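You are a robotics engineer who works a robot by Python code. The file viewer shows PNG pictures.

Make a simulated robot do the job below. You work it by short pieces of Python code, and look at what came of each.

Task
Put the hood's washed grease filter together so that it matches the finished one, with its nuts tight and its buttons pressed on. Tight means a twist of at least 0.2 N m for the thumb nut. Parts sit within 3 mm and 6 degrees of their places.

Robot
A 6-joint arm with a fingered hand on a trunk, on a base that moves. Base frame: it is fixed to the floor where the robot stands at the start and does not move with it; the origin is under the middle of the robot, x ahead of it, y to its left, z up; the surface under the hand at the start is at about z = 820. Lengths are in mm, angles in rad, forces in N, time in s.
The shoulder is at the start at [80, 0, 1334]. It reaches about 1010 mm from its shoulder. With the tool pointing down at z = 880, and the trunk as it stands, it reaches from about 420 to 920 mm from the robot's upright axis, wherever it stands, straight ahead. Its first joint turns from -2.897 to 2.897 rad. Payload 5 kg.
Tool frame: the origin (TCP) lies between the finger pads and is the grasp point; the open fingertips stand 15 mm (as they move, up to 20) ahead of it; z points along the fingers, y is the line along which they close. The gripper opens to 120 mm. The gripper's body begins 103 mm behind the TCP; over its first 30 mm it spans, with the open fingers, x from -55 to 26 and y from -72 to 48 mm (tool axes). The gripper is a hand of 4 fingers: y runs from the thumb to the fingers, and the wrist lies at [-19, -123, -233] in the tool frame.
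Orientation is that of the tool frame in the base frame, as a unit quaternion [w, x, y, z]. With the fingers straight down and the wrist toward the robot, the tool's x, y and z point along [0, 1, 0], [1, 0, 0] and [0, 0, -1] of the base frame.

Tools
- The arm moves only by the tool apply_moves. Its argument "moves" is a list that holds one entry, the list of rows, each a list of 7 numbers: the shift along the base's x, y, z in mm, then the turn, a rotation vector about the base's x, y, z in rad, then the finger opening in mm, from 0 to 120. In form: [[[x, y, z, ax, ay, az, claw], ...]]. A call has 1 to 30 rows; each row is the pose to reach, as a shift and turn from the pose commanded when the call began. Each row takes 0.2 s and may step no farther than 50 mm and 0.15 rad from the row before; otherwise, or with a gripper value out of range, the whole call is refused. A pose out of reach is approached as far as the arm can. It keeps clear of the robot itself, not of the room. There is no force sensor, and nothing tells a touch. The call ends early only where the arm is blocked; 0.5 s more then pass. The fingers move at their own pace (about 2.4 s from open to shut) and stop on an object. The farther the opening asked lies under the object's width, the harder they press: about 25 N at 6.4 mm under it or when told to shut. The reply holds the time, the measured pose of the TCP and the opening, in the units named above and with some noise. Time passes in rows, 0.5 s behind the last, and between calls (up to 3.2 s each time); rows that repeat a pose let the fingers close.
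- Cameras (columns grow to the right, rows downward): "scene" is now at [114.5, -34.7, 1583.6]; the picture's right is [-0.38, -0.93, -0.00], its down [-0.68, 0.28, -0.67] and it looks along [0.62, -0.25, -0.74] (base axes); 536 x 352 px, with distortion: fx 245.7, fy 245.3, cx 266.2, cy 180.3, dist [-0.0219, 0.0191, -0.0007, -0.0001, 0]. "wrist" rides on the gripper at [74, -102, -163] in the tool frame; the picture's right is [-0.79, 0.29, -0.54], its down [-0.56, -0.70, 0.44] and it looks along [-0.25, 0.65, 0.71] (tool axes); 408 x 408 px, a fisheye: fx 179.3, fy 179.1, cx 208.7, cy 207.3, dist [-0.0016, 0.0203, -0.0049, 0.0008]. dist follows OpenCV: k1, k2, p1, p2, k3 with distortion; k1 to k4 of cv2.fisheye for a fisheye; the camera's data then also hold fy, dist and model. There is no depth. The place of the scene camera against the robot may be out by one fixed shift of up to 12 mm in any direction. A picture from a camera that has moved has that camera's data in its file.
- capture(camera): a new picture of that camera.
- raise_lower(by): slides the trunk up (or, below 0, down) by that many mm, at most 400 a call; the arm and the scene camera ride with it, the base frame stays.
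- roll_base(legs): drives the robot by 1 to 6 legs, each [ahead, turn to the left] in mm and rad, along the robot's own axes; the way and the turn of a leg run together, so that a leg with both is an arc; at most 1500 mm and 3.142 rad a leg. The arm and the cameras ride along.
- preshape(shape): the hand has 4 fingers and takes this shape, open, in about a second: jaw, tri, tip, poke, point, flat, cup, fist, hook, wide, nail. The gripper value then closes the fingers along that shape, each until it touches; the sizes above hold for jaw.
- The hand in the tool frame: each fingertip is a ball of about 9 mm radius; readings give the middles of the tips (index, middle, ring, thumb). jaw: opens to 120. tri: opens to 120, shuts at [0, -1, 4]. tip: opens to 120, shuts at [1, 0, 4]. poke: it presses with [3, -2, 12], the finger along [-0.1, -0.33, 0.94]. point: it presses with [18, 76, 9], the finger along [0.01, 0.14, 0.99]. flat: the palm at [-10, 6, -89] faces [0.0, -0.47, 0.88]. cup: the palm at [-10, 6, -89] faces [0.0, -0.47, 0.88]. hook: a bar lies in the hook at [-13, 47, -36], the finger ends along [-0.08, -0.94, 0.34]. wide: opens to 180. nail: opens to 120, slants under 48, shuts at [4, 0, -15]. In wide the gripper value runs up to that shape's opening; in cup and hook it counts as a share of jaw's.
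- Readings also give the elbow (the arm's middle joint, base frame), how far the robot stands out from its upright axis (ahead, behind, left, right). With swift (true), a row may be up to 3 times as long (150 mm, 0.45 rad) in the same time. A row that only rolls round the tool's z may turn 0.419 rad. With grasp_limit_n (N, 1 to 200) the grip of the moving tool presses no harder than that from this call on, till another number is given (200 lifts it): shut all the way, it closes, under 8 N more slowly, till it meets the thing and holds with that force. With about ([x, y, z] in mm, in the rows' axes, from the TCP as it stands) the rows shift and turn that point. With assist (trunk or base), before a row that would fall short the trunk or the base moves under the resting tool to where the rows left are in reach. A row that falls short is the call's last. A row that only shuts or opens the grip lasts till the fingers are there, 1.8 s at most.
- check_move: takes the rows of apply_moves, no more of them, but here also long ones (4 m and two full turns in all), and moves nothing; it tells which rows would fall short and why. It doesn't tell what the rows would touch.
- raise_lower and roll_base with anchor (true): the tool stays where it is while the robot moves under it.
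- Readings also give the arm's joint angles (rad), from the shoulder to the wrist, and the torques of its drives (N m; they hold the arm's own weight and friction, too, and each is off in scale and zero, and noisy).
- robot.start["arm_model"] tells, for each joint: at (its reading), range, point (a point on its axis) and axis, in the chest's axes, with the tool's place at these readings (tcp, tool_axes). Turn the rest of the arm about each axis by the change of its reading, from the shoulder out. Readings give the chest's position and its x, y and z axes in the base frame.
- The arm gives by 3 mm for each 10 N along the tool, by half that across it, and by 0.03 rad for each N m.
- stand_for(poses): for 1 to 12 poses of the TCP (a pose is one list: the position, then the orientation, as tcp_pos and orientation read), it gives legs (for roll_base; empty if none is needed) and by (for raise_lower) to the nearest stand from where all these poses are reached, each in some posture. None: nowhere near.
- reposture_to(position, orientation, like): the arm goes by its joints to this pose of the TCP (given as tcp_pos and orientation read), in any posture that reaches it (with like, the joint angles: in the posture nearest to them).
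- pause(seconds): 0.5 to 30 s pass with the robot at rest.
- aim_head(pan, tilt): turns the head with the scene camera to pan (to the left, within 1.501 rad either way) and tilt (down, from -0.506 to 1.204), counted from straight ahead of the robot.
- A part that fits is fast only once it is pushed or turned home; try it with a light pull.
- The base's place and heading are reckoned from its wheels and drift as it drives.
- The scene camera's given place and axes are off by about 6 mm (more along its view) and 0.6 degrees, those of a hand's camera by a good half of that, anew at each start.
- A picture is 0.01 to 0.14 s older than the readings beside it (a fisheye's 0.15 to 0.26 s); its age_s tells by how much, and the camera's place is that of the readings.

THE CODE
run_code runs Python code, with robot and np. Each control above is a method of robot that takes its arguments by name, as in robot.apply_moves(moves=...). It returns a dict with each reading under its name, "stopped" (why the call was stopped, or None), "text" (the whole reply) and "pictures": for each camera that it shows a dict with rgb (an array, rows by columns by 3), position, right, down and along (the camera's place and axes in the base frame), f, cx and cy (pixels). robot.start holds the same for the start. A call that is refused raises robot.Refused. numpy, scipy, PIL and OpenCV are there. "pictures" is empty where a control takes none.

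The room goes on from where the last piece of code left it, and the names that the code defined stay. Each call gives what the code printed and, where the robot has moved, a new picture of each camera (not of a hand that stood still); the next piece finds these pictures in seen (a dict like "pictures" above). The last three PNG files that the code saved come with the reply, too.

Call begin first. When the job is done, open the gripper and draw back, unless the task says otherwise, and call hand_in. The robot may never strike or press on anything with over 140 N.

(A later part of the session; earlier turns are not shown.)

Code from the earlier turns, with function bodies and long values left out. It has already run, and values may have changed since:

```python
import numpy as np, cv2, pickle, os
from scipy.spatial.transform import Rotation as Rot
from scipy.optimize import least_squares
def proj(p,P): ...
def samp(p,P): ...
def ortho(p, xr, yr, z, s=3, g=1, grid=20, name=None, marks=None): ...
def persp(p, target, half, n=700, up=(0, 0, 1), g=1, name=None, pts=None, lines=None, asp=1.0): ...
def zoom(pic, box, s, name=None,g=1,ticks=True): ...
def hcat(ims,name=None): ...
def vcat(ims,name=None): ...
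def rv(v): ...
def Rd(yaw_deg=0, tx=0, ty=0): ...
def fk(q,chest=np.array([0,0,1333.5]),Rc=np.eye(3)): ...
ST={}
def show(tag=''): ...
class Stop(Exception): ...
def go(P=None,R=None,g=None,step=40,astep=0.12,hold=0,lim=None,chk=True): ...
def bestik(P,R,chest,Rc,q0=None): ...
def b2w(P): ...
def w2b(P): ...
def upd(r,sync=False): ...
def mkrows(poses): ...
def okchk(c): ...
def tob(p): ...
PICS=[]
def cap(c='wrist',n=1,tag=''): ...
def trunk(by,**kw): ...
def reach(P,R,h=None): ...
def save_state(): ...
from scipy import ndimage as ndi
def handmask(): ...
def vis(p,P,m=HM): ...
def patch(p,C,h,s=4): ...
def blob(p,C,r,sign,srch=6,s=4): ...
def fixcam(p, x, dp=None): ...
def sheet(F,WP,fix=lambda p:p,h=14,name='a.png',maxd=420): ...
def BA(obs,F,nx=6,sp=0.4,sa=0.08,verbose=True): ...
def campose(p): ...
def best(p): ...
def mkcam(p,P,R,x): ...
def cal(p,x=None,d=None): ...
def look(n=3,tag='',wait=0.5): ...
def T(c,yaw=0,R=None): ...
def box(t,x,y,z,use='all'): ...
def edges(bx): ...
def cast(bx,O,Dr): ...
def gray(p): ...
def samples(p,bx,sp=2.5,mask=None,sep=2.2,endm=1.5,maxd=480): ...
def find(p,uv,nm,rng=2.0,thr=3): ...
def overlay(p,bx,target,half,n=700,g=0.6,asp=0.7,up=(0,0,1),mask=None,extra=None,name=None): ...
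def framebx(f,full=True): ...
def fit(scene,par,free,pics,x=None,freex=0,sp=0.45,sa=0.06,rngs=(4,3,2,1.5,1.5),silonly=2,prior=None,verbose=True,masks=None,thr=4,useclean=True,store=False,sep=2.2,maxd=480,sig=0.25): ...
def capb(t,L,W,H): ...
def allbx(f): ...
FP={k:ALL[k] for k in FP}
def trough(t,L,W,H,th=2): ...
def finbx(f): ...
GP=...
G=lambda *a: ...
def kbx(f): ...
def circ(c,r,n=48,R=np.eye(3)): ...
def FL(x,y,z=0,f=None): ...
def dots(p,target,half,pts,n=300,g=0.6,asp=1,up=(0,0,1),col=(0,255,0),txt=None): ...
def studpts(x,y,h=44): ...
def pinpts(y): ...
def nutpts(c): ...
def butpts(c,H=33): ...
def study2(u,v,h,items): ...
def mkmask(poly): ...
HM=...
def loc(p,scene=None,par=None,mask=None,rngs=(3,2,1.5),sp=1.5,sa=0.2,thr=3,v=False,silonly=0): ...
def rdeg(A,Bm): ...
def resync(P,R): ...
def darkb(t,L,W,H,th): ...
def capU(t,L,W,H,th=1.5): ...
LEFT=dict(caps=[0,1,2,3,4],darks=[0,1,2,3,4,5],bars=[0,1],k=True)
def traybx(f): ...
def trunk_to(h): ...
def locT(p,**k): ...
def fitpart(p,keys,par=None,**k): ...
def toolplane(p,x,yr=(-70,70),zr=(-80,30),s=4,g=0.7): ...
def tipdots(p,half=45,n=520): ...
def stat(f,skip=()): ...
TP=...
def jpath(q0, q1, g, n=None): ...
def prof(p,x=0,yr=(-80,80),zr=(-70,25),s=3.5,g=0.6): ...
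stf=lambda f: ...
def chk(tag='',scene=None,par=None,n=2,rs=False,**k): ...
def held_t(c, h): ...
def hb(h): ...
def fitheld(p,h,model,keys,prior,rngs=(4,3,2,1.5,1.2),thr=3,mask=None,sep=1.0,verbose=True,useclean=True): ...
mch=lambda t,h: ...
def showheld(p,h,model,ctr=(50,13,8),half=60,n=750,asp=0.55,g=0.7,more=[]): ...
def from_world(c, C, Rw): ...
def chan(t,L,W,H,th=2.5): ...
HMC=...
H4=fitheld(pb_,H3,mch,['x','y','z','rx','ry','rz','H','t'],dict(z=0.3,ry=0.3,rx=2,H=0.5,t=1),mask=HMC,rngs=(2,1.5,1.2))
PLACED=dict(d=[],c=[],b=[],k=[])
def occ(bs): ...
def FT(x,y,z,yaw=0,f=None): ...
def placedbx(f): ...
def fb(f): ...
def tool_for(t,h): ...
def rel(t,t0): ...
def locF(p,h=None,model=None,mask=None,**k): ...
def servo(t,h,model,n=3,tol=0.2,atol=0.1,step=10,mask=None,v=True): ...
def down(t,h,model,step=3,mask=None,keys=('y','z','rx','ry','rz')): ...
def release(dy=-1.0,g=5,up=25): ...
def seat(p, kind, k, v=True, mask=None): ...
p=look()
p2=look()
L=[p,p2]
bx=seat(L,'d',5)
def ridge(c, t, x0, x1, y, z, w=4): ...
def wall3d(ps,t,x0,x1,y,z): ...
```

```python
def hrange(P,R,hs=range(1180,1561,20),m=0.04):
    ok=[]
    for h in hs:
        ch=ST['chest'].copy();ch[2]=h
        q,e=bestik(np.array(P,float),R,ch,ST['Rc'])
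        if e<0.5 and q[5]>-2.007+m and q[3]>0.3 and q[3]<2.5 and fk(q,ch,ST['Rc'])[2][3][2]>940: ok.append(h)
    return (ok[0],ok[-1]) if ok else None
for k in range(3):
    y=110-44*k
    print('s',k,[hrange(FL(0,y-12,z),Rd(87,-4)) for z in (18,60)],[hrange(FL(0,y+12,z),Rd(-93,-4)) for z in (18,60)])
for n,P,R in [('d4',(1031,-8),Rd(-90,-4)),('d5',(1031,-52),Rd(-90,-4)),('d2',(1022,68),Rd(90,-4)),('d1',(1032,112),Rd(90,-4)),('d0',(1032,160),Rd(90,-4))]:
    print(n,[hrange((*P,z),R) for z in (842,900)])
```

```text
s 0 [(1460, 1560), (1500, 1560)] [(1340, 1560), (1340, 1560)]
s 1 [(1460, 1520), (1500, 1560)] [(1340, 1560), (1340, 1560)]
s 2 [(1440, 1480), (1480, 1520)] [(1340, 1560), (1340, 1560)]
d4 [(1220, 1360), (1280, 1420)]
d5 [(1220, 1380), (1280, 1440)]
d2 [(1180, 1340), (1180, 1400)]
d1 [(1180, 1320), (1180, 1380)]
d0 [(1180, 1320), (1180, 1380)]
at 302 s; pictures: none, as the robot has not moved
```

```python
lib10=r'''
def traystat(skip=()):
    def f(T_):
        o=[]
        for i in LEFT['caps']: o+=[b[:4]+(None if f'c{i}' in skip else 'all',) for b in capU(T([T_[f'cu{i}'],T_[f'cv{i}'],T_['zt']],T_[f'cy{i}']),T_['cL'],T_['cW'],T_['cH'])]
        for i in LEFT['darks']: o+=[b[:4]+(None if f'd{i}' in skip else 'all',) for b in chan(T([T_[f'du{i}'],T_[f'dv{i}'],T_['zt']],T_[f'dy{i}']),T_['dL'],T_['dW'],T_['dH'],2.8)]
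        for i in LEFT['bars']: o+=[b[:4]+(None if f'b{i}' in skip else 'all',) for b in capb(T([T_[f'bu{i}'],T_[f'bv{i}'],T_['bz']-T_['bT']],T_[f'by{i}']),T_['bL'],T_['bW'],T_['bT'])]
        if LEFT['k']: o+=[b[:4]+(None if 'k' in skip else 'all',) for b in capb(T([T_['ku'],T_['kv'],T_['zt']],T_['ky']),T_['kL'],T_['kW'],T_['kH'])]
        return o+finbx(GP)+fb(FP)
    return f
def chkT(tag,skip=(),rs=False,n=2,**k):
    p=look(n=n,tag=tag); P,R=loc(p,traystat(skip),TP,**k)
    print(tag,p['id'],'at',P,'vis-cmd',P-ST['cP'],rdeg(R,ST['cR']),'tq',ST['tq'][[1,3]],'gap',ST['gap'])
    if rs: resync(P,R)
    return p
def meas_dark(p,i):
    c=cal(p);t=T([TP[f'du{i}'],TP[f'dv{i}'],0],0);ys=[]
    for x0,x1 in ((55,85),(-85,-55)):
        ys.append([ridge(c,t,x0,x1,y,840.6,w=5) for y in (13.7,-13.7)])
    print(ys); ys=np.array([[a[0] for a in r] for r in ys])
    TP[f'dv{i}']+=ys.mean();TP[f'dy{i}']=np.degrees((ys[0].mean()-ys[1].mean())/140)
    print('dark',i,TP[f'du{i}'],TP[f'dv{i}'],TP[f'dy{i}'],'spacing',ys[:,0]-ys[:,1])
def pinch_dark(i,s):
    # s=+1: thumb on the left (yaw -90); s=-1: thumb on the right
    sk=[f'd{j}' for j in (i-1,i,i+1)]
    Rg=Rd(-90*s+TP[f'dy{i}'],-4);u=TP[f'du{i}'];w=TP[f'dv{i}']+13.6*s
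    go((u,w+0.3*s,868),Rg,g=6,step=20);chkT('above',sk,rs=True)
    go((u,w+0.3*s,855),Rg,step=10);chkT('855',sk,rs=True)
    go((u,w+0.3*s,846),Rg,step=5);go((u,w+3.2*s,846),Rg,step=3);p=chkT('846',sk)
    dz=cal(p)['P'][2]-846
    go((u,w+2.8*s,842.4-min(dz,0.5)),Rg,step=2);p=chkT('842',sk)
    if cal(p)['P'][2]>843.4: raise Stop('not down')
    go(ST['cP']+[0,-1.0*s,0],Rg)
    go(g=0,lim=12,hold=3);pc=chkT('closed',sk)
    go(ST['cP']+[0,0,10],step=3);go(ST['cP']+[0,0,30],step=10);pl=chkT('lift',sk)
    c=cal(pc);h=dict(HD)
    lz=from_world(c,(u,w-12*s,826.6),rv([0,0,np.radians(0 if s>0 else 180)]));h.update(z=lz['z'],ry=lz['ry'],rx=lz['rx'])
    h=fitheld(pc,h,mch,['x','y','z','rx','ry','rz'],dict(z=0.2,ry=0.1,rx=1),mask=HMC,rngs=(3,2,1.5,1.2))
    hcat([showheld(pc,h,mch),showheld(pl,h,mch)],'a.png')
    return h,pc,pl
'''
open('lib10.py','w').write(lib10); exec(lib10)
HD=dict(H4);HD.update(H=13.8,t=2.9,x=-1,y=12.3)
TP.update(dH=14,dW=30,cH=13.7)
go(FL(40,-100,130),Rd(-30),g=6)
go((900,-200,960),Rd(-70)); go((1000,-100,925),Rd(-90))
trunk_to(1350)
go((1020,-140,915),Rd(-90))
p=chkT('view',('d4','d5'),rs=True); meas_dark(p,4); meas_dark(p,5)
ortho(cal(p),(920,1140),(-110,40),840.6,s=3,grid=10,name='b.png',g=0.7,marks=[(TP[f'du{i}']+a,TP[f'dv{i}']+b) for i in (4,5) for a in (-90,0,90) for b in (-13.6,13.6)]);
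```

```text
view 112 at [1019.1  -140.88  913.26] vis-cmd [-0.9  -0.88 -1.74] [-0.07 -0.06 -0.06] tq [28.17  7.85] gap 7.7
[[(np.float64(13.100000000000005), np.float64(10.06467872744615)), (np.float64(-14.700000000000024), np.float64(11.35307501046153))], [(np.float64(13.500000000000007), np.float64(5.6776405663624985)), (np.float64(-14.700000000000024), np.float64(3.6990862367722173))]]
dark 4 1030.9075383647887 -22.00000000000001 -0.08185111359011804 spacing [27.8 28.2]
[[(np.float64(13.100000000000005), np.float64(9.027164258224367)), (np.float64(-14.900000000000023), np.float64(10.735214447097114))], [(np.float64(13.100000000000005), np.float64(4.26056496222219)), (np.float64(-14.700000000000024), np.float64(6.232282001852724))]]
dark 5 1030.6375434799565 -66.60270847253325 -0.04092555679505866 spacing [28.  27.8]
at 311 s; pictures: scene, wrist, b.png
```

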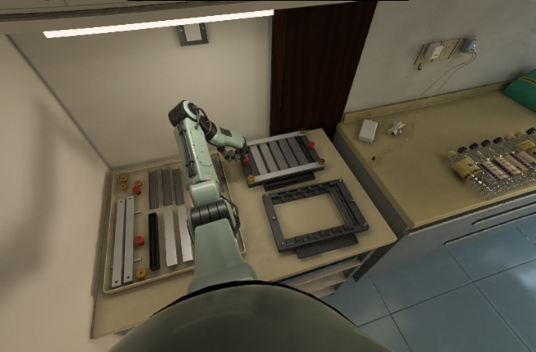

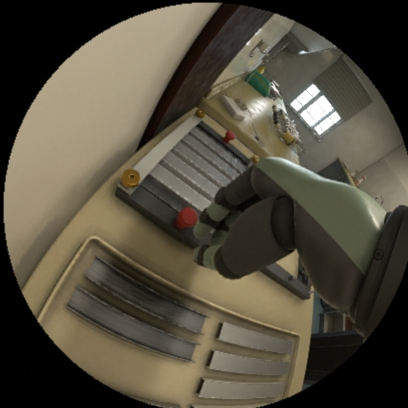

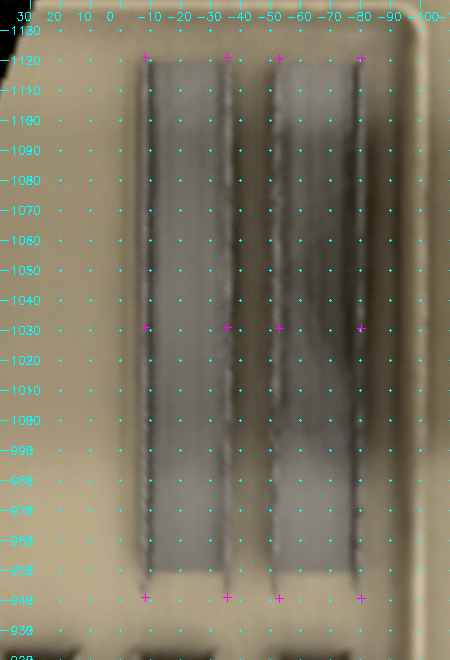

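```python
H,pc,pl=pinch_dark(4,1)
```

```text
above 113 at [1030.51   -7.41  867.78] vis-cmd [-0.4   0.69 -0.22] [-0.01 -0.09 -0.09] tq [30.16  7.81] gap 7.7
855 114 at [1030.24   -8.33  854.84] vis-cmd [-0.67 -0.23 -0.16] [-0.01 -0.1  -0.05] tq [30.43  6.75] gap 7.7
846 115 at [1031.31   -5.7   846.58] vis-cmd [ 0.4  -0.5   0.58] [-0.   -0.07 -0.04] tq [30.21  6.92] gap 7.7
842 116 at [1031.53   -5.7   842.81] vis-cmd [ 0.62 -0.1   0.91] [ 0.02 -0.08 -0.07] tq [30.31  7.2 ] gap 7.7
closed 117 at [1032.28   -7.08  842.19] vis-cmd [ 1.37 -0.48  0.29] [ 0.03  0.02 -0.11] tq [31.14  6.75] gap 0.0
lift 118 at [1031.2    -6.83  882.6 ] vis-cmd [ 0.29 -0.23  0.7 ] [ 0.1  -0.14 -0.09] tq [30.75  7.73] gap 0.4
x=-2.11(0.26) y=12.63(0.18) z=16.49(0.20) rx=3.81(0.37) ry=0.03(0.10) rz=0.58(0.11)
117 119 0.12 [0. 0. 0. 0. 0. 0.]
D rms [0. 0. 0. 0. 0. 0.] med 0.11520015836754813
at 324 s; pictures: scene, wrist, a.png
```

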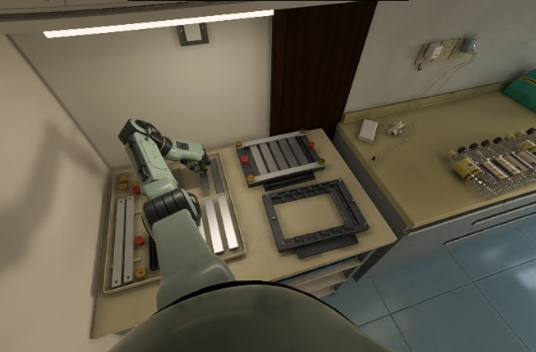

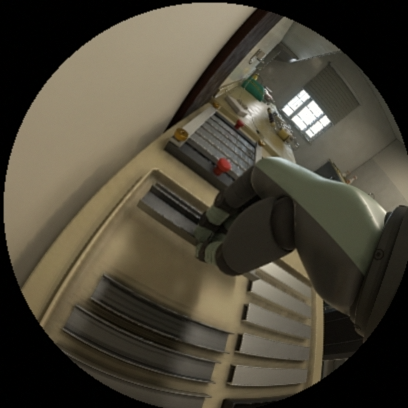

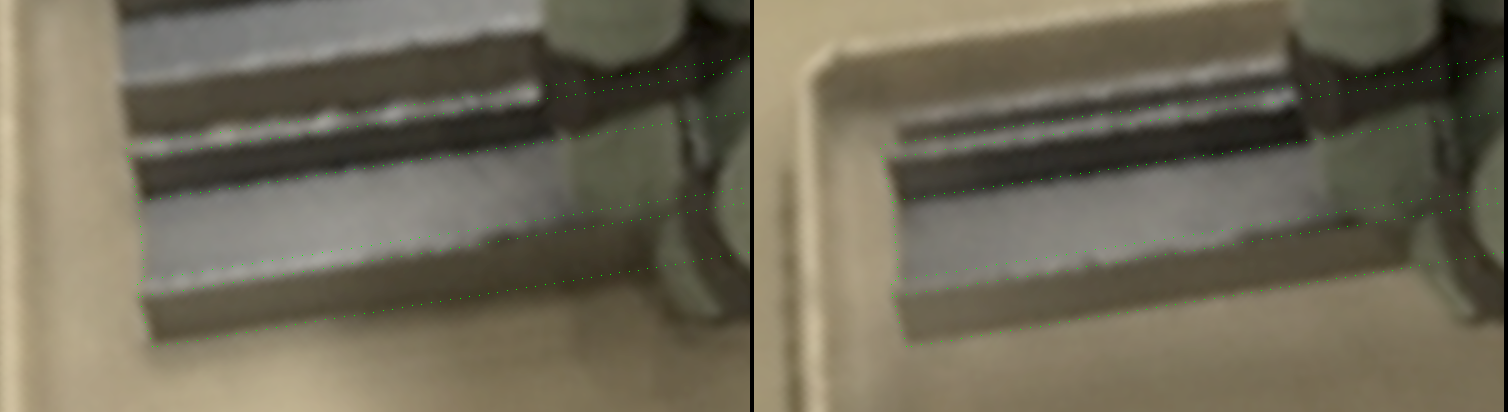

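```python
HK=['x','y','z','rx','ry','rz']
def carry_left(H):
    Rg=Rd(-90,-4)
    go((ST['cP'][0],ST['cP'][1],920),step=20); go((1000,-40,920),Rg,step=30); trunk_to(1430)
    go((780,-105,915),Rd(-93,-4),step=30); go((780,-105,890),step=20); pb=look(n=4)
    H=fitheld(pb,H,mch,HK,dict(z=0.2,ry=0.2,rx=2),mask=HMC,rngs=(2.5,2,1.5,1.2))
    go((780,-105,915),step=20)
    return H,pb
def put_dark(H,k,zs=(8,3.2)):
    y=110-44*k
    go(*tool_for(FT(0,y,75),H),step=30)
    p=servo(FT(0,y,36),H,mch,n=1,mask=HMC,step=15)
    p=servo(FT(0,y,26),H,mch,n=1,mask=HMC)
    p=servo(FT(0,y,15),H,mch,n=2,tol=0.35,atol=0.25,mask=HMC,step=4)
    for z in zs:
        p=down(FT(0,y,z),H,mch,mask=HMC); h2=fitheld(p,H,mch,HK,dict(z=0.1,ry=0.1,rx=1),mask=HMC,rngs=(2,1.5,1.2),verbose=False)
        print('  in-hand change',{a:round(float(h2[a]-H[a]),2) for a in HK})
    return p
H,pb=carry_left(H); LEFT['darks'].remove(4)
p=put_dark(H,4)
vcat([hcat([showheld(pb,H,mch),showheld(pb,H,mch,ctr=(-80,5,10),half=35)]),hcat([showheld(p,H,mch,ctr=(70,13,15),half=45,more=fb(FP),g=0.55,asp=0.55),showheld(p,H,mch,ctr=(-80,5,15),half=45,more=fb(FP),g=0.55,asp=0.55)])],'a.png');
```

```text
would fall short: row 7, 8 (row 7: joint 5 at its end (1 is at the shoulder); short by 20.0 mm and 0.017 rad; the last pose is in reach with the trunk moved by 50.0 mm; with assist the robot looks for a place from which the rows are in reach)
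fingertips at the last pose, as now bent (base frame): [[750.0, -278.0, 913.0], [729.0, -271.0, 913.0], [713.0, -249.0, 994.0], [744.0, -259.0, 913.0]]
Traceback (most recent call last):
  File "code69", line 20, in <module>
    H,pb=carry_left(H); LEFT['darks'].remove(4)
         ~~~~~~~~~~^^^
  File "code69", line 6, in carry_left
    go((780,-105,915),Rd(-93,-4),step=30); go((780,-105,890),step=20); pb=look(n=4)
    ~~^^^^^^^^^^^^^^^^^^^^^^^^^^^^^^^^^^^
Stop: check
at 327 s; pictures: scene, wrist
```

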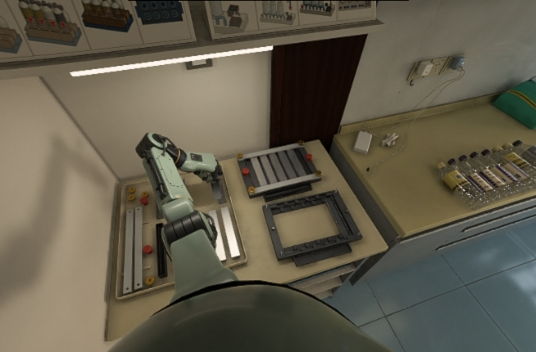

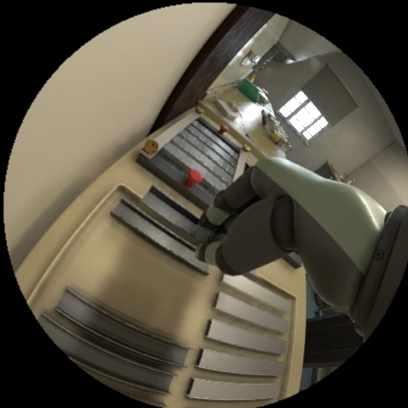

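```python
def carry_left(H,start=True):
    Rg=Rd(-90,-4)
    if start: go((ST['cP'][0],ST['cP'][1],920),step=20); go((1000,-40,920),Rg,step=30); trunk_to(1440)
    go((780,-122,900),Rd(-93,-4),step=30); go((780,-122,885),step=20); pb=look(n=4)
    H=fitheld(pb,H,mch,HK,dict(z=0.2,ry=0.2,rx=2),mask=HMC,rngs=(2.5,2,1.5,1.2))
    go((780,-128,905),step=20)
    return H,pb
H,pb=carry_left(H,False); LEFT['darks'].remove(4)
p=put_dark(H,4)
def placeview(pb,p,H,model=mch):
    vcat([hcat([showheld(pb,H,model,asp=0.45),showheld(pb,H,model,ctr=(-80,5,10),half=35,asp=0.45)]),hcat([showheld(p,H,model,ctr=(70,13,15),half=45,more=fb(FP),g=0.55,asp=0.5),showheld(p,H,model,ctr=(-80,5,15),half=45,more=fb(FP),g=0.55,asp=0.5)])],'a.png')
placeview(pb,p,H)
```

```text
x=-2.32(0.22) y=11.74(0.18) z=16.56(0.19) rx=5.64(0.36) ry=-0.00(0.19) rz=0.22(0.17)
119 142 0.17 [ 0.  0.  0. -0. -0. -0.]
D rms [0. 0. 0. 0. 0. 0.] med 0.1701395366949372
servo 120 [ 1.15 -0.7   2.24] [0.19 0.16 0.09]
servo 121 [ 0.19  0.5  -0.51] [0.2  0.21 0.06]
servo 122 [-0.46 -0.15  0.37] [-0.39 -0.23  0.09]
servo 123 [ 0.5  -0.15 -0.27] [ 0.05  0.01 -0.25]
down 124 [-0.25  0.06  0.14] [ 0.04  0.01 -0.25] [ 0.67 17.26  8.74 -1.35  0.57 -0.04] 0.4
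  in-hand change {'x': 0.57, 'y': -0.3, 'z': 0.0, 'rx': -0.41, 'ry': 0.0, 'rz': -0.36}
down 125 [-0.05  0.03  0.52] [ 0.04  0.02 -0.24] [ 1.02 16.65  7.9  -1.23  0.47 -0.05] 0.4
  in-hand change {'x': 0.51, 'y': 0.05, 'z': -0.0, 'rx': -1.14, 'ry': 0.0, 'rz': -0.36}
at 342 s; pictures: scene, wrist, a.png
```

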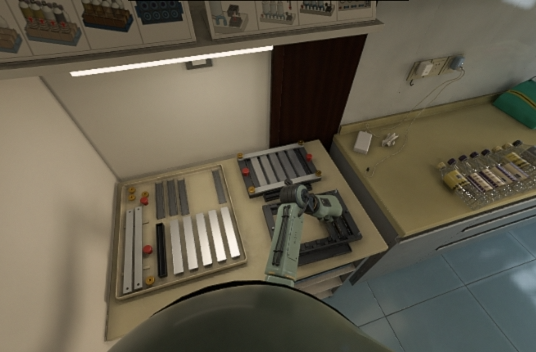

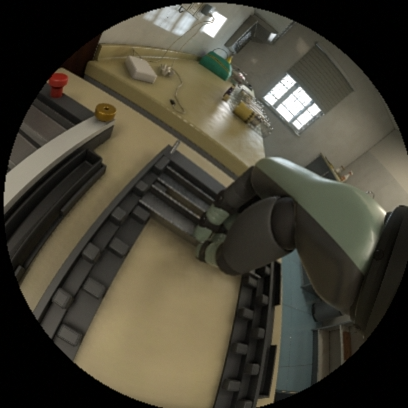

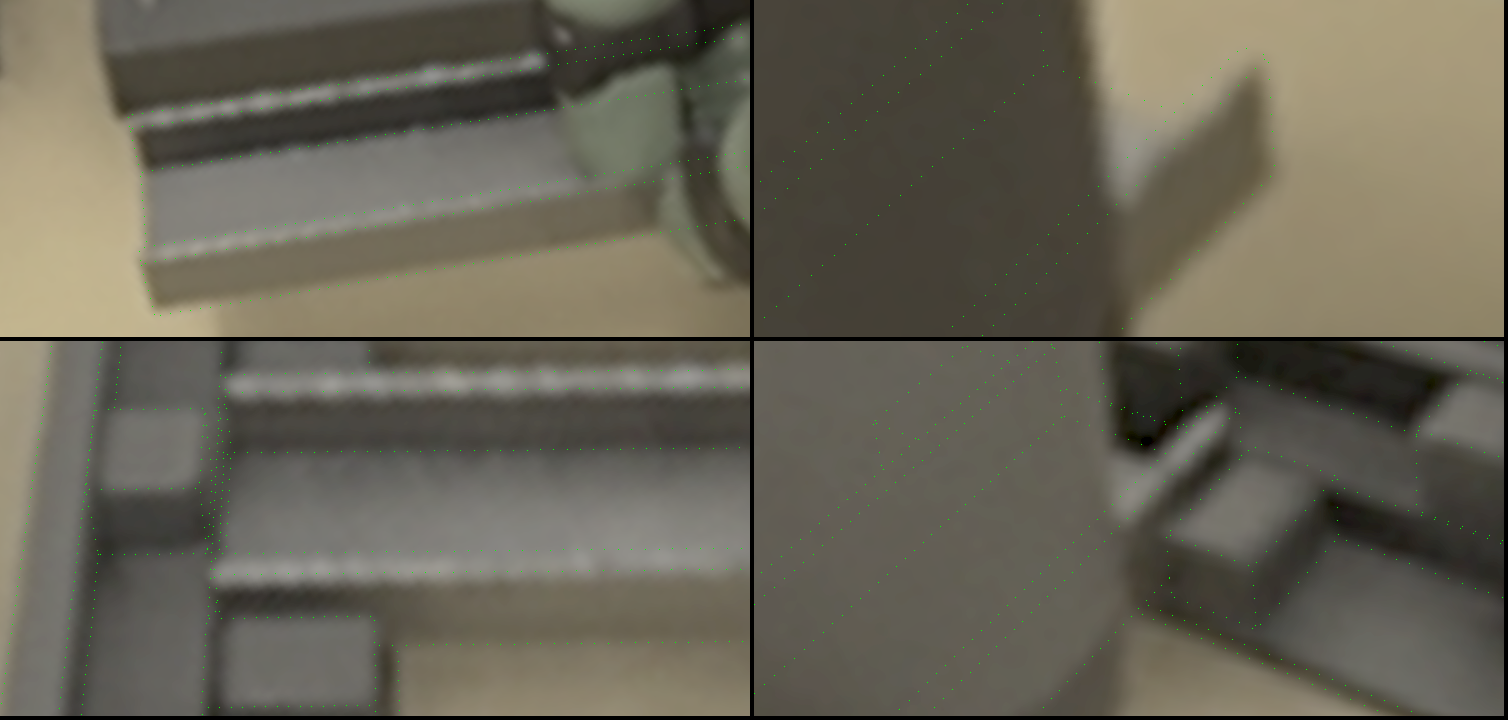

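```python
release(up=60); PLACED['d'].append(4)
def to_tray_left(v):
    go(ST['cP']+[0,0,30],g=6); go((900,-200,950),Rd(-80)); go((1000,-100,925),Rd(-90)); trunk_to(1350)
    go((1020,v,915),Rd(-90))
pchk=look(); locF(pchk)
to_tray_left(-140)
p=chkT('view',('d5',),rs=True); meas_dark(p,5)
H,pc,pl=pinch_dark(5,1)
```

```text
view 127 at [1020.62 -140.11  914.38] vis-cmd [ 0.62 -0.11 -0.62] [-0.05 -0.18  0.17] tq [28.    8.51] gap 6.7
[[(np.float64(13.700000000000006), np.float64(8.193708245641993)), (np.float64(-14.100000000000026), np.float64(8.837585857254055))], [(np.float64(14.100000000000007), np.float64(4.7712611312662006)), (np.float64(-13.700000000000028), np.float64(8.625115685702909))]]
dark 5 1030.6375434799565 -66.60270847253327 -0.16370222718023497 spacing [27.8 27.8]
above 128 at [1030.24  -52.42  868.3 ] vis-cmd [-0.4   0.29  0.3 ] [-0.06  0.13 -0.03] tq [29.27  7.29] gap 6.7
855 129 at [1030.49  -52.34  854.7 ] vis-cmd [-0.15  0.36 -0.3 ] [-0.    0.19 -0.05] tq [29.42  7.39] gap 6.7
846 130 at [1030.61  -50.24  845.6 ] vis-cmd [-0.03 -0.44 -0.4 ] [ 0.    0.21 -0.07] tq [30.09  7.7 ] gap 6.7
842 131 at [1030.68  -50.17  842.79] vis-cmd [ 0.05  0.04 -0.02] [-0.03  0.19 -0.06] tq [29.31  7.4 ] gap 6.7
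closed 132 at [1030.82  -51.22  842.62] vis-cmd [ 0.19 -0.02 -0.18] [-0.04  0.23 -0.07] tq [30.41  6.92] gap 0.3
lift 133 at [1029.72  -51.32  882.79] vis-cmd [-0.91 -0.11 -0.01] [-0.05  0.11 -0.04] tq [30.99  7.57] gap 0.3
x=0.06(0.23) y=12.58(0.19) z=16.98(0.20) rx=4.23(0.38) ry=0.24(0.10) rz=-1.41(0.13)
132 112 0.15 [-0.  0.  0. -0.  0. -0.]
D rms [0. 0. 0. 0. 0. 0.] med 0.1496980100467804
at 364 s; pictures: scene, wrist, a.png
```

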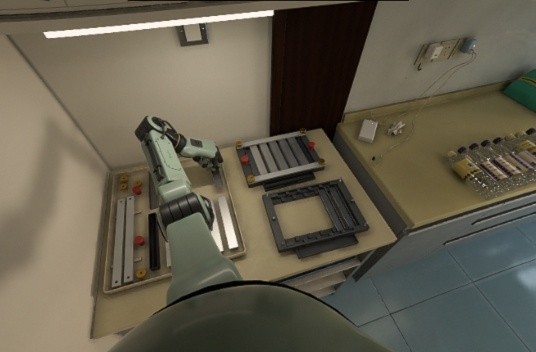

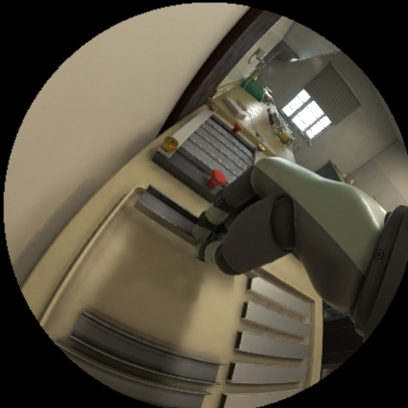

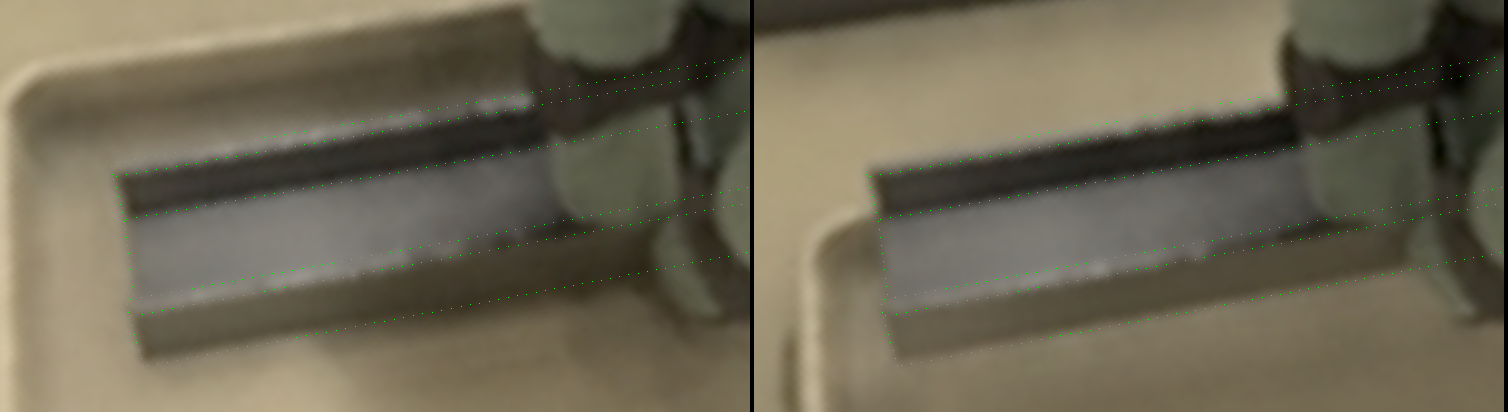

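```python
H,pb=carry_left(H); LEFT['darks'].remove(5)
p=put_dark(H,3); placeview(pb,p,H)
```

```text
x=-0.37(0.22) y=12.21(0.19) z=17.04(0.19) rx=5.09(0.39) ry=0.22(0.19) rz=-1.60(0.17)
134 135 0.20 [ 0.  0.  0. -0. -0.  0.]
D rms [0. 0. 0. 0. 0. 0.] med 0.20073475799662088
servo 135 [ 0.6  -1.09  0.61] [ 0.1   0.17 -0.06]
servo 136 [0.36 0.48 0.81] [ 0.06 -0.39 -0.1 ]
servo 137 [-0.87  0.74 -0.33] [ 0.24  0.12 -0.1 ]
servo 138 [ 0.42 -0.4   0.08] [-0.23  0.26  0.4 ]
down 139 [ 0.09 -0.13 -0.44] [ 0.17 -0.35 -0.1 ] [ 0.68 15.89  8.68 -1.39  0.43 -0.04] 0.1
  in-hand change {'x': -0.67, 'y': 0.13, 'z': 0.0, 'rx': 0.42, 'ry': -0.0, 'rz': -0.48}
down 140 [ 0.13 -0.37  0.48] [ 0.15 -0.37 -0.1 ] [ 0.11 15.35  8.11 -1.22  0.45 -0.01] 0.1
  in-hand change {'x': 0.35, 'y': -0.44, 'z': 0.0, 'rx': -1.02, 'ry': 0.0, 'rz': -0.58}
at 382 s; pictures: scene, wrist, a.png
```

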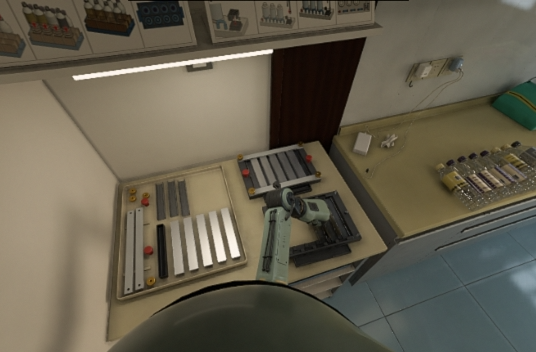

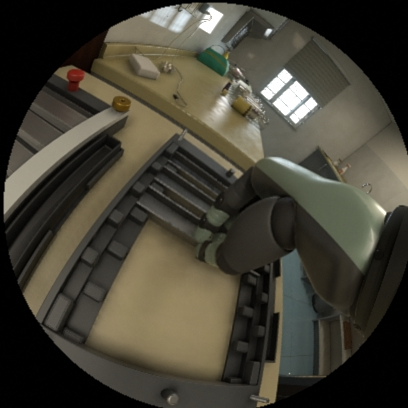

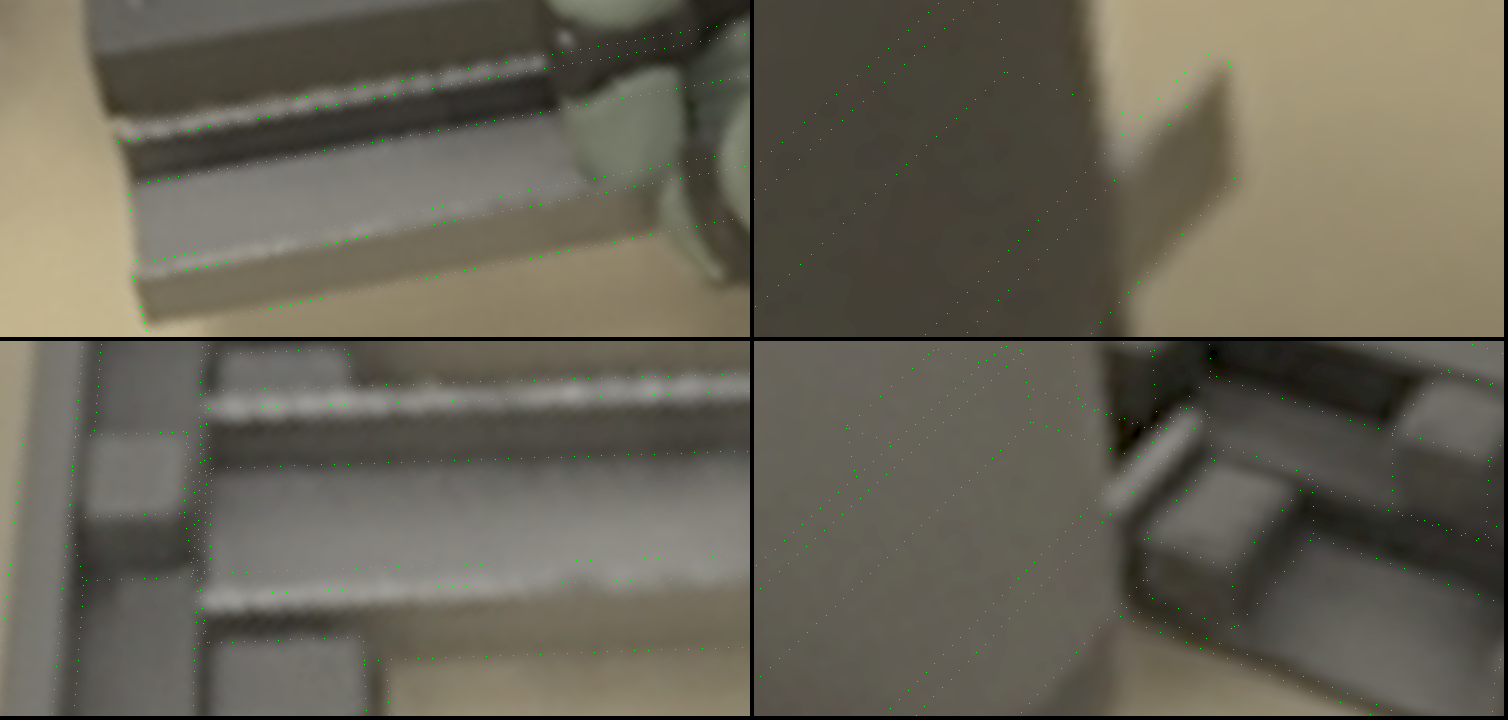

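```python
release(up=60); PLACED['d'].append(3)
go(FL(0,-60,110),Rd(-93),g=6); pchk=look(); locF(pchk)
go((850,-150,960),Rd(-20)); go((950,60,950),Rd(50)); go((980,150,925),Rd(90)); trunk_to(1330)
go((1030,200,915),Rd(90))
p=chkT('view',('d2',),rs=True)
for i in (2,1): meas_dark(p,i)
hcat([ortho(cal(p),(920,1140),(50,200),840.6,s=3,grid=10,g=0.7,marks=[(TP[f'du{i}']+a,TP[f'dv{i}']+b) for i in (1,2) for a in (-90,0,90) for b in (-13.9,13.9)]),overlay(cal(pchk),framebx(FP)+[b[:4]+('all',) for b in placedbx(FP)],FL(0,-66,8),120,n=900,up=(0,-1,0),g=0.55,asp=0.7)],'b.png');
```

```text
view 142 at [1030.54  199.86  915.1 ] vis-cmd [ 0.54 -0.14  0.1 ] [0.1  0.34 0.25] tq [31.92  8.01] gap 5.5
[[(np.float64(15.100000000000009), np.float64(9.532151487228525)), (np.float64(-13.500000000000028), np.float64(5.579253997560528))], [(np.float64(14.500000000000007), np.float64(13.698283437733735)), (np.float64(-13.500000000000028), np.float64(21.472922392337495))]]
dark 2 1022 82.94999999999999 0.12277667038517669 spacing [28.6 28. ]
[[(np.float64(14.500000000000007), np.float64(7.026988892028591)), (np.float64(-13.700000000000028), np.float64(5.85850581094779))], [(np.float64(14.300000000000008), np.float64(12.443909367294083)), (np.float64(-13.500000000000028), np.float64(11.613602788756381))]]
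dark 1 1031.8501463600696 125.87183024157477 0.0 spacing [28.2 27.8]
at 398 s; pictures: scene, wrist, b.png
```

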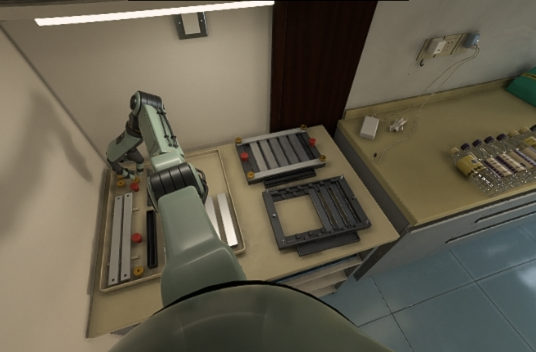

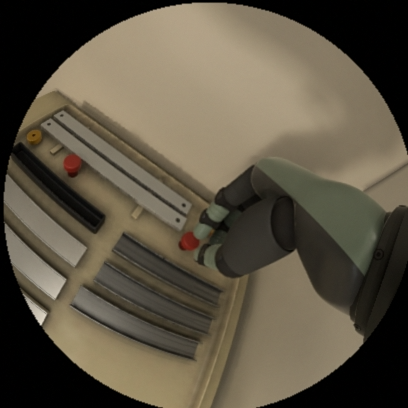

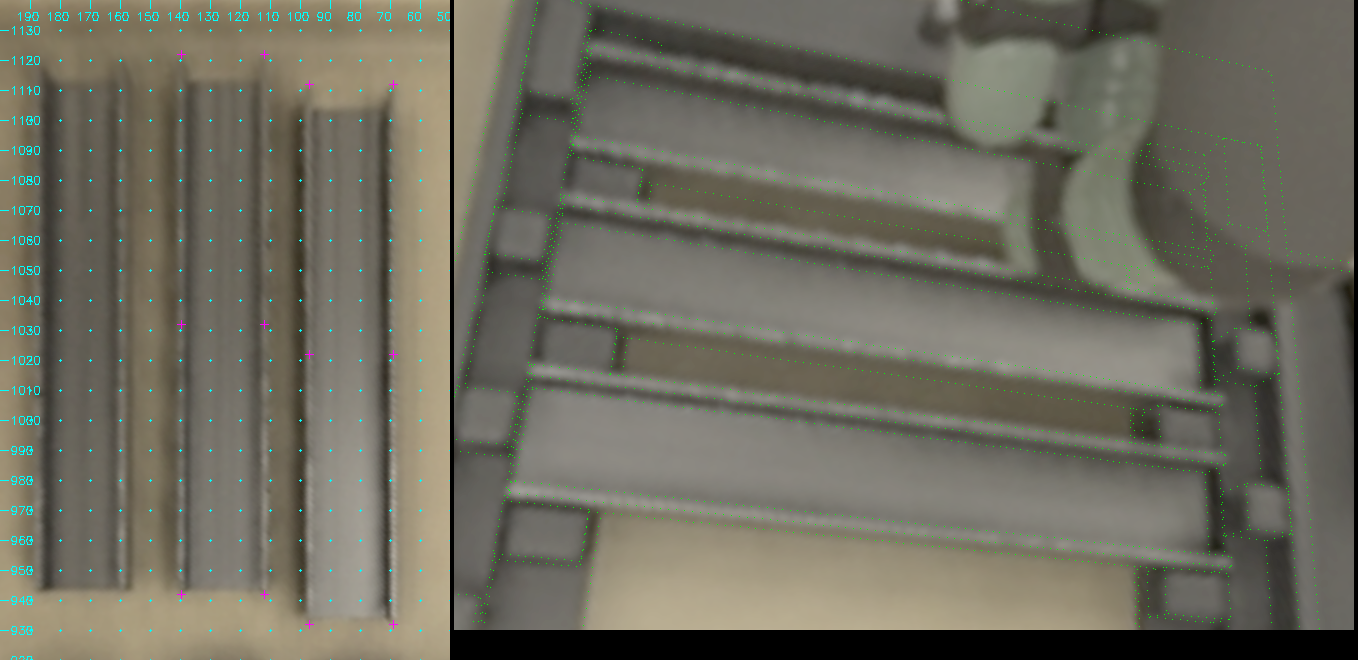

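```python
H,pc,pl=pinch_dark(2,-1)
```

```text
above 143 at [1022.32   68.53  867.48] vis-cmd [ 0.32 -0.52 -0.52] [-0.08 -0.17 -0.12] tq [30.76  7.18] gap 5.5
855 144 at [1021.47   69.59  855.12] vis-cmd [-0.53  0.54  0.12] [-0.12 -0.19 -0.1 ] tq [30.33  7.62] gap 5.5
846 145 at [1022.07   66.46  845.91] vis-cmd [ 0.07  0.31 -0.09] [ 0.04  0.28 -0.11] tq [30.19  7.5 ] gap 5.5
842 146 at [1022.     66.47  842.76] vis-cmd [ 0.   -0.08  0.28] [ 0.04  0.26 -0.11] tq [29.87  7.33] gap 6.5
closed 147 at [1021.27   67.72  842.6 ] vis-cmd [-0.73  0.17  0.11] [ 0.07  0.23 -0.09] tq [31.59  6.88] gap 0.1
lift 148 at [1022.5    67.52  882.7 ] vis-cmd [ 0.5  -0.03  0.22] [ 0.01  0.3  -0.14] tq [31.19  7.7 ] gap 0.1
x=-1.01(0.21) y=12.58(0.20) z=16.95(0.19) rx=2.56(0.40) ry=-0.23(0.10) rz=-0.61(0.13)
147 131 0.21 [ 0. -0.  0. -0. -0.  0.]
D rms [0. 0. 0. 0. 0. 0.] med 0.21345289122519062
at 409 s; pictures: scene, wrist, a.png
```

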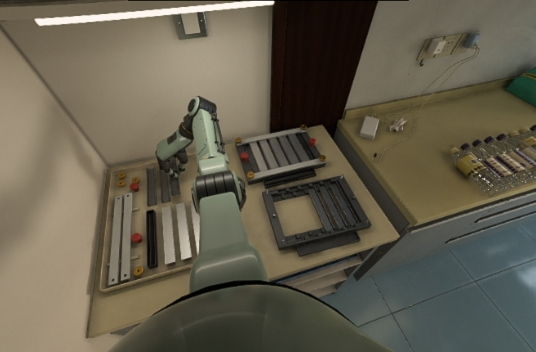

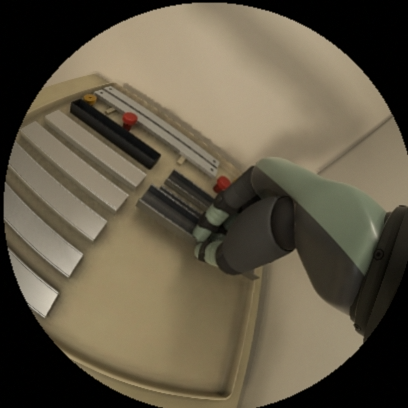

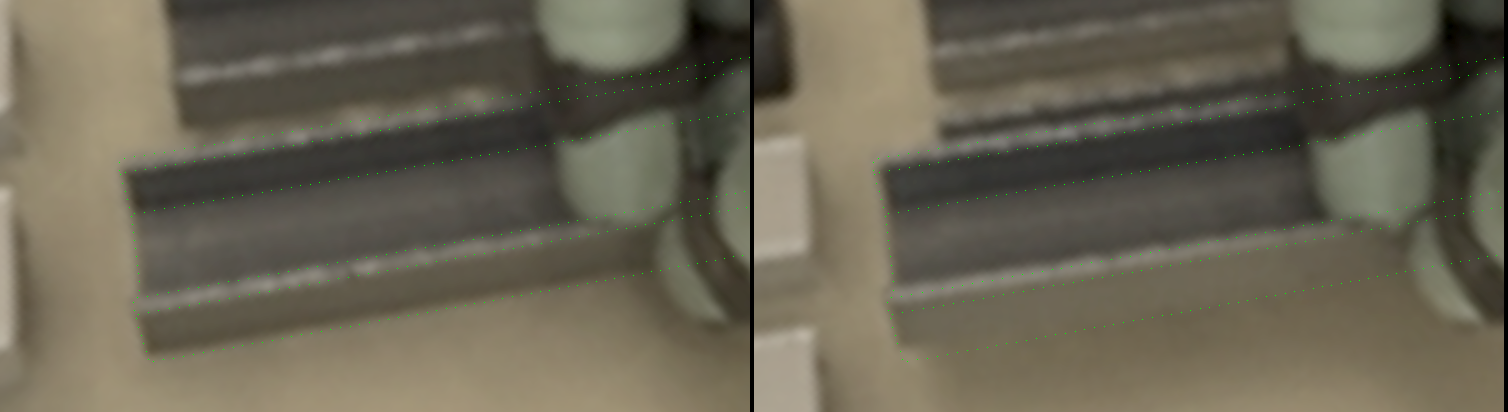

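```python
def servo(t,h,model,n=3,tol=0.2,atol=0.1,step=10,mask=None,v=True,gain=0.55):
    P1,R1=tool_for(t,h)
    for i in range(n):
        go(P1,R1,step=step); p=look(n=2); P,R=locF(p,h,model,mask)
        e,a=rel(held_t(cal(p),h),t)
        if v: print('servo',p['id'],e,a)
        if np.abs(e[:2]).max()<tol and abs(e[2])<3*tol and abs(a[2])<atol: break
        dP=P-ST['cP'];w=Rot.from_matrix(R@ST['cR'].T).as_rotvec()
        dP=np.where(np.abs(dP)>0.9,dP-np.sign(dP)*0.9*(1-gain),dP*gain)
        resync(ST['cP']+dP,rv(w*gain)@ST['cR'])
    return p
def carry_right(H,h=1510):
    Rg=Rd(90,-4)
    go((ST['cP'][0],ST['cP'][1],905),step=20); go((930,60,905),Rg,step=30); trunk_to(1440)
    go((830,-30,905),Rg,step=30); trunk_to(h)
    go((790,-195,897),Rd(87,-4),step=30); pb=look(n=4)
    H=fitheld(pb,H,mch,HK,dict(z=0.4,ry=0.2,rx=2),mask=HMC,rngs=(3,2.5,2,1.5,1.2))
    return H,pb
def put_dark(H,k,zs=(8,3.4),yaw=0,top=75):
    y=110-44*k
    go(*tool_for(FT(0,y,top,yaw),H),step=30)
    p=servo(FT(0,y,38,yaw),H,mch,n=1,mask=HMC,step=15)
    p=servo(FT(0,y,26,yaw),H,mch,n=2,tol=0.35,atol=0.25,mask=HMC)
    p=servo(FT(0,y,15,yaw),H,mch,n=3,tol=0.4,atol=0.25,mask=HMC,step=4)
    for z in zs:
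        p=down(FT(0,y,z,yaw),H,mch,mask=HMC); h2=fitheld(p,H,mch,HK,dict(z=0.1,ry=0.1,rx=1),mask=HMC,rngs=(2,1.5,1.2),verbose=False)
        print('  in-hand change',{a:round(float(h2[a]-H[a]),2) for a in HK})
    return p
for P,h in [((930,60,905),1330),((930,60,905),1440),((830,-30,905),1440),((830,-30,905),1510),((790,-195,897),1510),(FL(0,98,72),1510),(FL(0,98,19),1510)]: print(reach(P,Rd(88,-4),h))
H,pb=carry_right(H); LEFT['darks'].remove(2)
hcat([showheld(pb,H,mch,asp=0.45),showheld(pb,H,mch,ctr=(-80,5,10),half=35,asp=0.45)],'a.png');
```

```text
e 0.0 q [ 0.05  0.63  1.37  0.77 -1.9  -1.3 ] el [ 620.  -60. 1024.] wr [ 945.  -79. 1129.]
e 0.0 q [ 0.05  0.58  1.14  0.72 -1.69 -1.5 ] el [ 603.  -59. 1120.] wr [ 945.  -79. 1129.]
e 0.0 q [ 0.24  0.34  1.51  0.75 -1.93 -1.54] el [ 518.  -86. 1070.] wr [ 845. -169. 1129.]
e 0.0 q [ 0.24  0.33  1.33  0.71 -1.78 -1.68] el [ 513.  -85. 1138.] wr [ 845. -169. 1129.]
e 0.0 q [ 0.56  0.42  1.17  0.65 -1.93 -1.98] el [ 518. -151. 1153.] wr [ 805. -334. 1121.]
e 0.0 q [ 0.69  0.47  1.08  0.59 -1.97 -2.12] el [ 517. -185. 1165.] wr [ 775. -405. 1118.]
e 0.0 q [ 0.69  0.52  0.84  0.56 -1.81 -2.23] el [ 528. -195. 1175.] wr [ 775. -405. 1065.]
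x=-1.48(0.22) y=12.02(0.30) z=17.15(0.38) rx=5.18(0.42) ry=-0.23(0.20) rz=1.21(0.17)
149 123 0.24 [-0. -0.  0.  0.  0.  0.]
D rms [0. 0. 0. 0. 0. 0.] med 0.23925953902037672
at 419 s; pictures: scene, wrist, a.png
```

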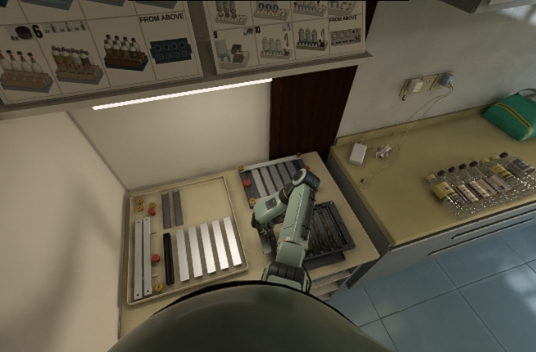

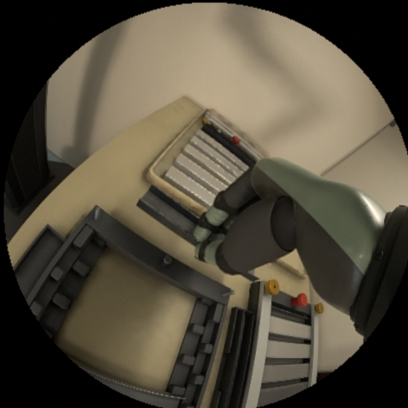

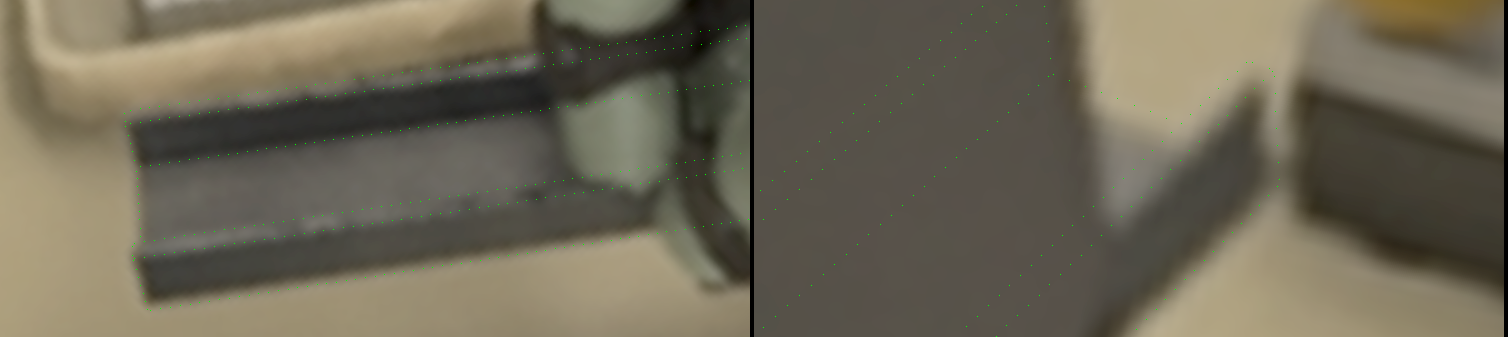

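```python
for q in (PICS[101],PICS[119],PICS[134],pb):
    h=dict(H); h.update(L=179.5)
    if q is not pb: h.update(rz={101:-1.5,119:0.2,134:-1.6}[q['id']],ry=0)
    fitheld(q,h,mch,HK,dict(z=0.2,ry=3,rx=2),mask=HMC,rngs=(2.5,2,1.5,1.2,1.2))
hcat([zoom(q,(125,175,275,290),3,g=0.6,ticks=False) for q in (pc,pl,pb)],'a.png');
print(pc['tips'][[0,1,3]].tolist(),pb['tips'][[0,1,3]].tolist())
```

```text
x=-0.73(0.24) y=12.34(0.20) z=17.20(0.19) rx=6.39(0.42) ry=-0.83(0.71) rz=-1.08(0.49)
101 143 0.19 [-0.  0.  0. -0. -0.  0.]
D rms [0. 0. 0. 0. 0. 0.] med 0.18880662605438833
x=-1.93(0.26) y=12.30(0.20) z=17.20(0.19) rx=5.19(0.42) ry=-1.20(0.75) rz=1.08(0.51)
119 142 0.18 [ 0.  0.  0. -0. -0.  0.]
D rms [0. 0. 0. 0. 0. 0.] med 0.17745971340596328
x=-0.09(0.24) y=12.36(0.21) z=17.19(0.19) rx=4.94(0.44) ry=-0.37(0.66) rz=-1.19(0.44)
134 135 0.21 [-0.  0.  0. -0.  0.  0.]
D rms [0. 0. 0. 0. 0. 0.] med 0.20688922319433115
x=-0.67(0.37) y=12.30(0.21) z=17.18(0.19) rx=4.82(0.48) ry=-2.94(0.85) rz=3.07(0.55)
149 127 0.26 [ 0. -0.  0.  0.  0.  0.]
D rms [0. 0. 0. 0. 0. 0.] med 0.2553423877877573
[[11.2, 7.1, 5.0], [-10.7, 6.7, 4.7], [-0.1, -8.7, 3.0]] [[11.2, 7.1, 5.0], [-10.7, 6.7, 4.7], [0.7, -8.8, 2.3]]
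at 419 s; pictures: a.png
```

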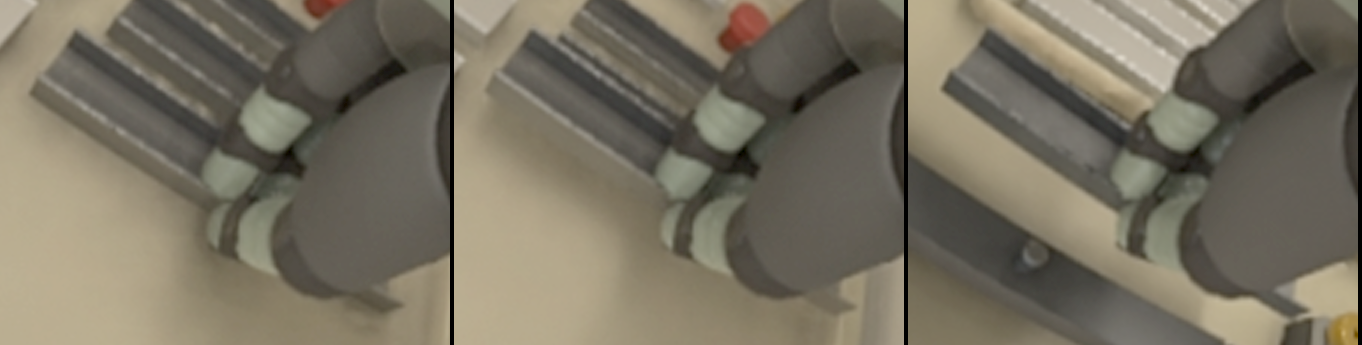

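```python
S=cap('scene',6)
def locS(S,ex=[],scene=None):
    # head picture: six free values against the frame and the tray
    S['bP']=None
    sc=(traystat()(TP) if scene is None else scene)+ex
    d=np.zeros(6);piv=np.array([780,-250,835.])
    def cam(d):
        q=dict(S);D=rv(np.radians(d[3:]));q['position']=S['position']+d[:3]
        for k in ('right','down','along'): q[k]=D@S[k]
        return q
    d=SD.copy();E=edges(sc)
    for rng in (3,2.5,2,1.5,1.2,1):
        c=cam(d);gray(S);c['gray']=S['gray'];ei,tt,uv,nm,cl,sil=samples(c,sc,sp=2,maxd=3000,sep=1.5);k=cl&sil
        q,st,ok=find(c,uv[k],nm[k],rng,8);P=(E[ei,0]+(E[ei,1]-E[ei,0])*tt[:,None])[k][ok];q=q[ok];n_=nm[k][ok]
        s=least_squares(lambda d:np.r_[((proj(cam(d),P)-q)*n_).sum(1),0.3*(d-SD)/[8,8,8,.5,.5,.5]],d,loss='cauchy',f_scale=0.4*rng);d=s.x
    print('head',d,len(P),np.median(np.abs(s.fun))); return cam(d),d
SD=np.zeros(6)
# first guess from two red buttons and a nut
uvp=proj(S,np.array([G(0,146,52),(811,222,857),(713,219,842)])); print(uvp)
zoom(S,(130,140,370,310),5,'a.png',g=0.7);
```

```text
[[299.47 231.99]
 [154.9  263.2 ]
 [158.48 290.85]]
at 419 s; pictures: a.png
```

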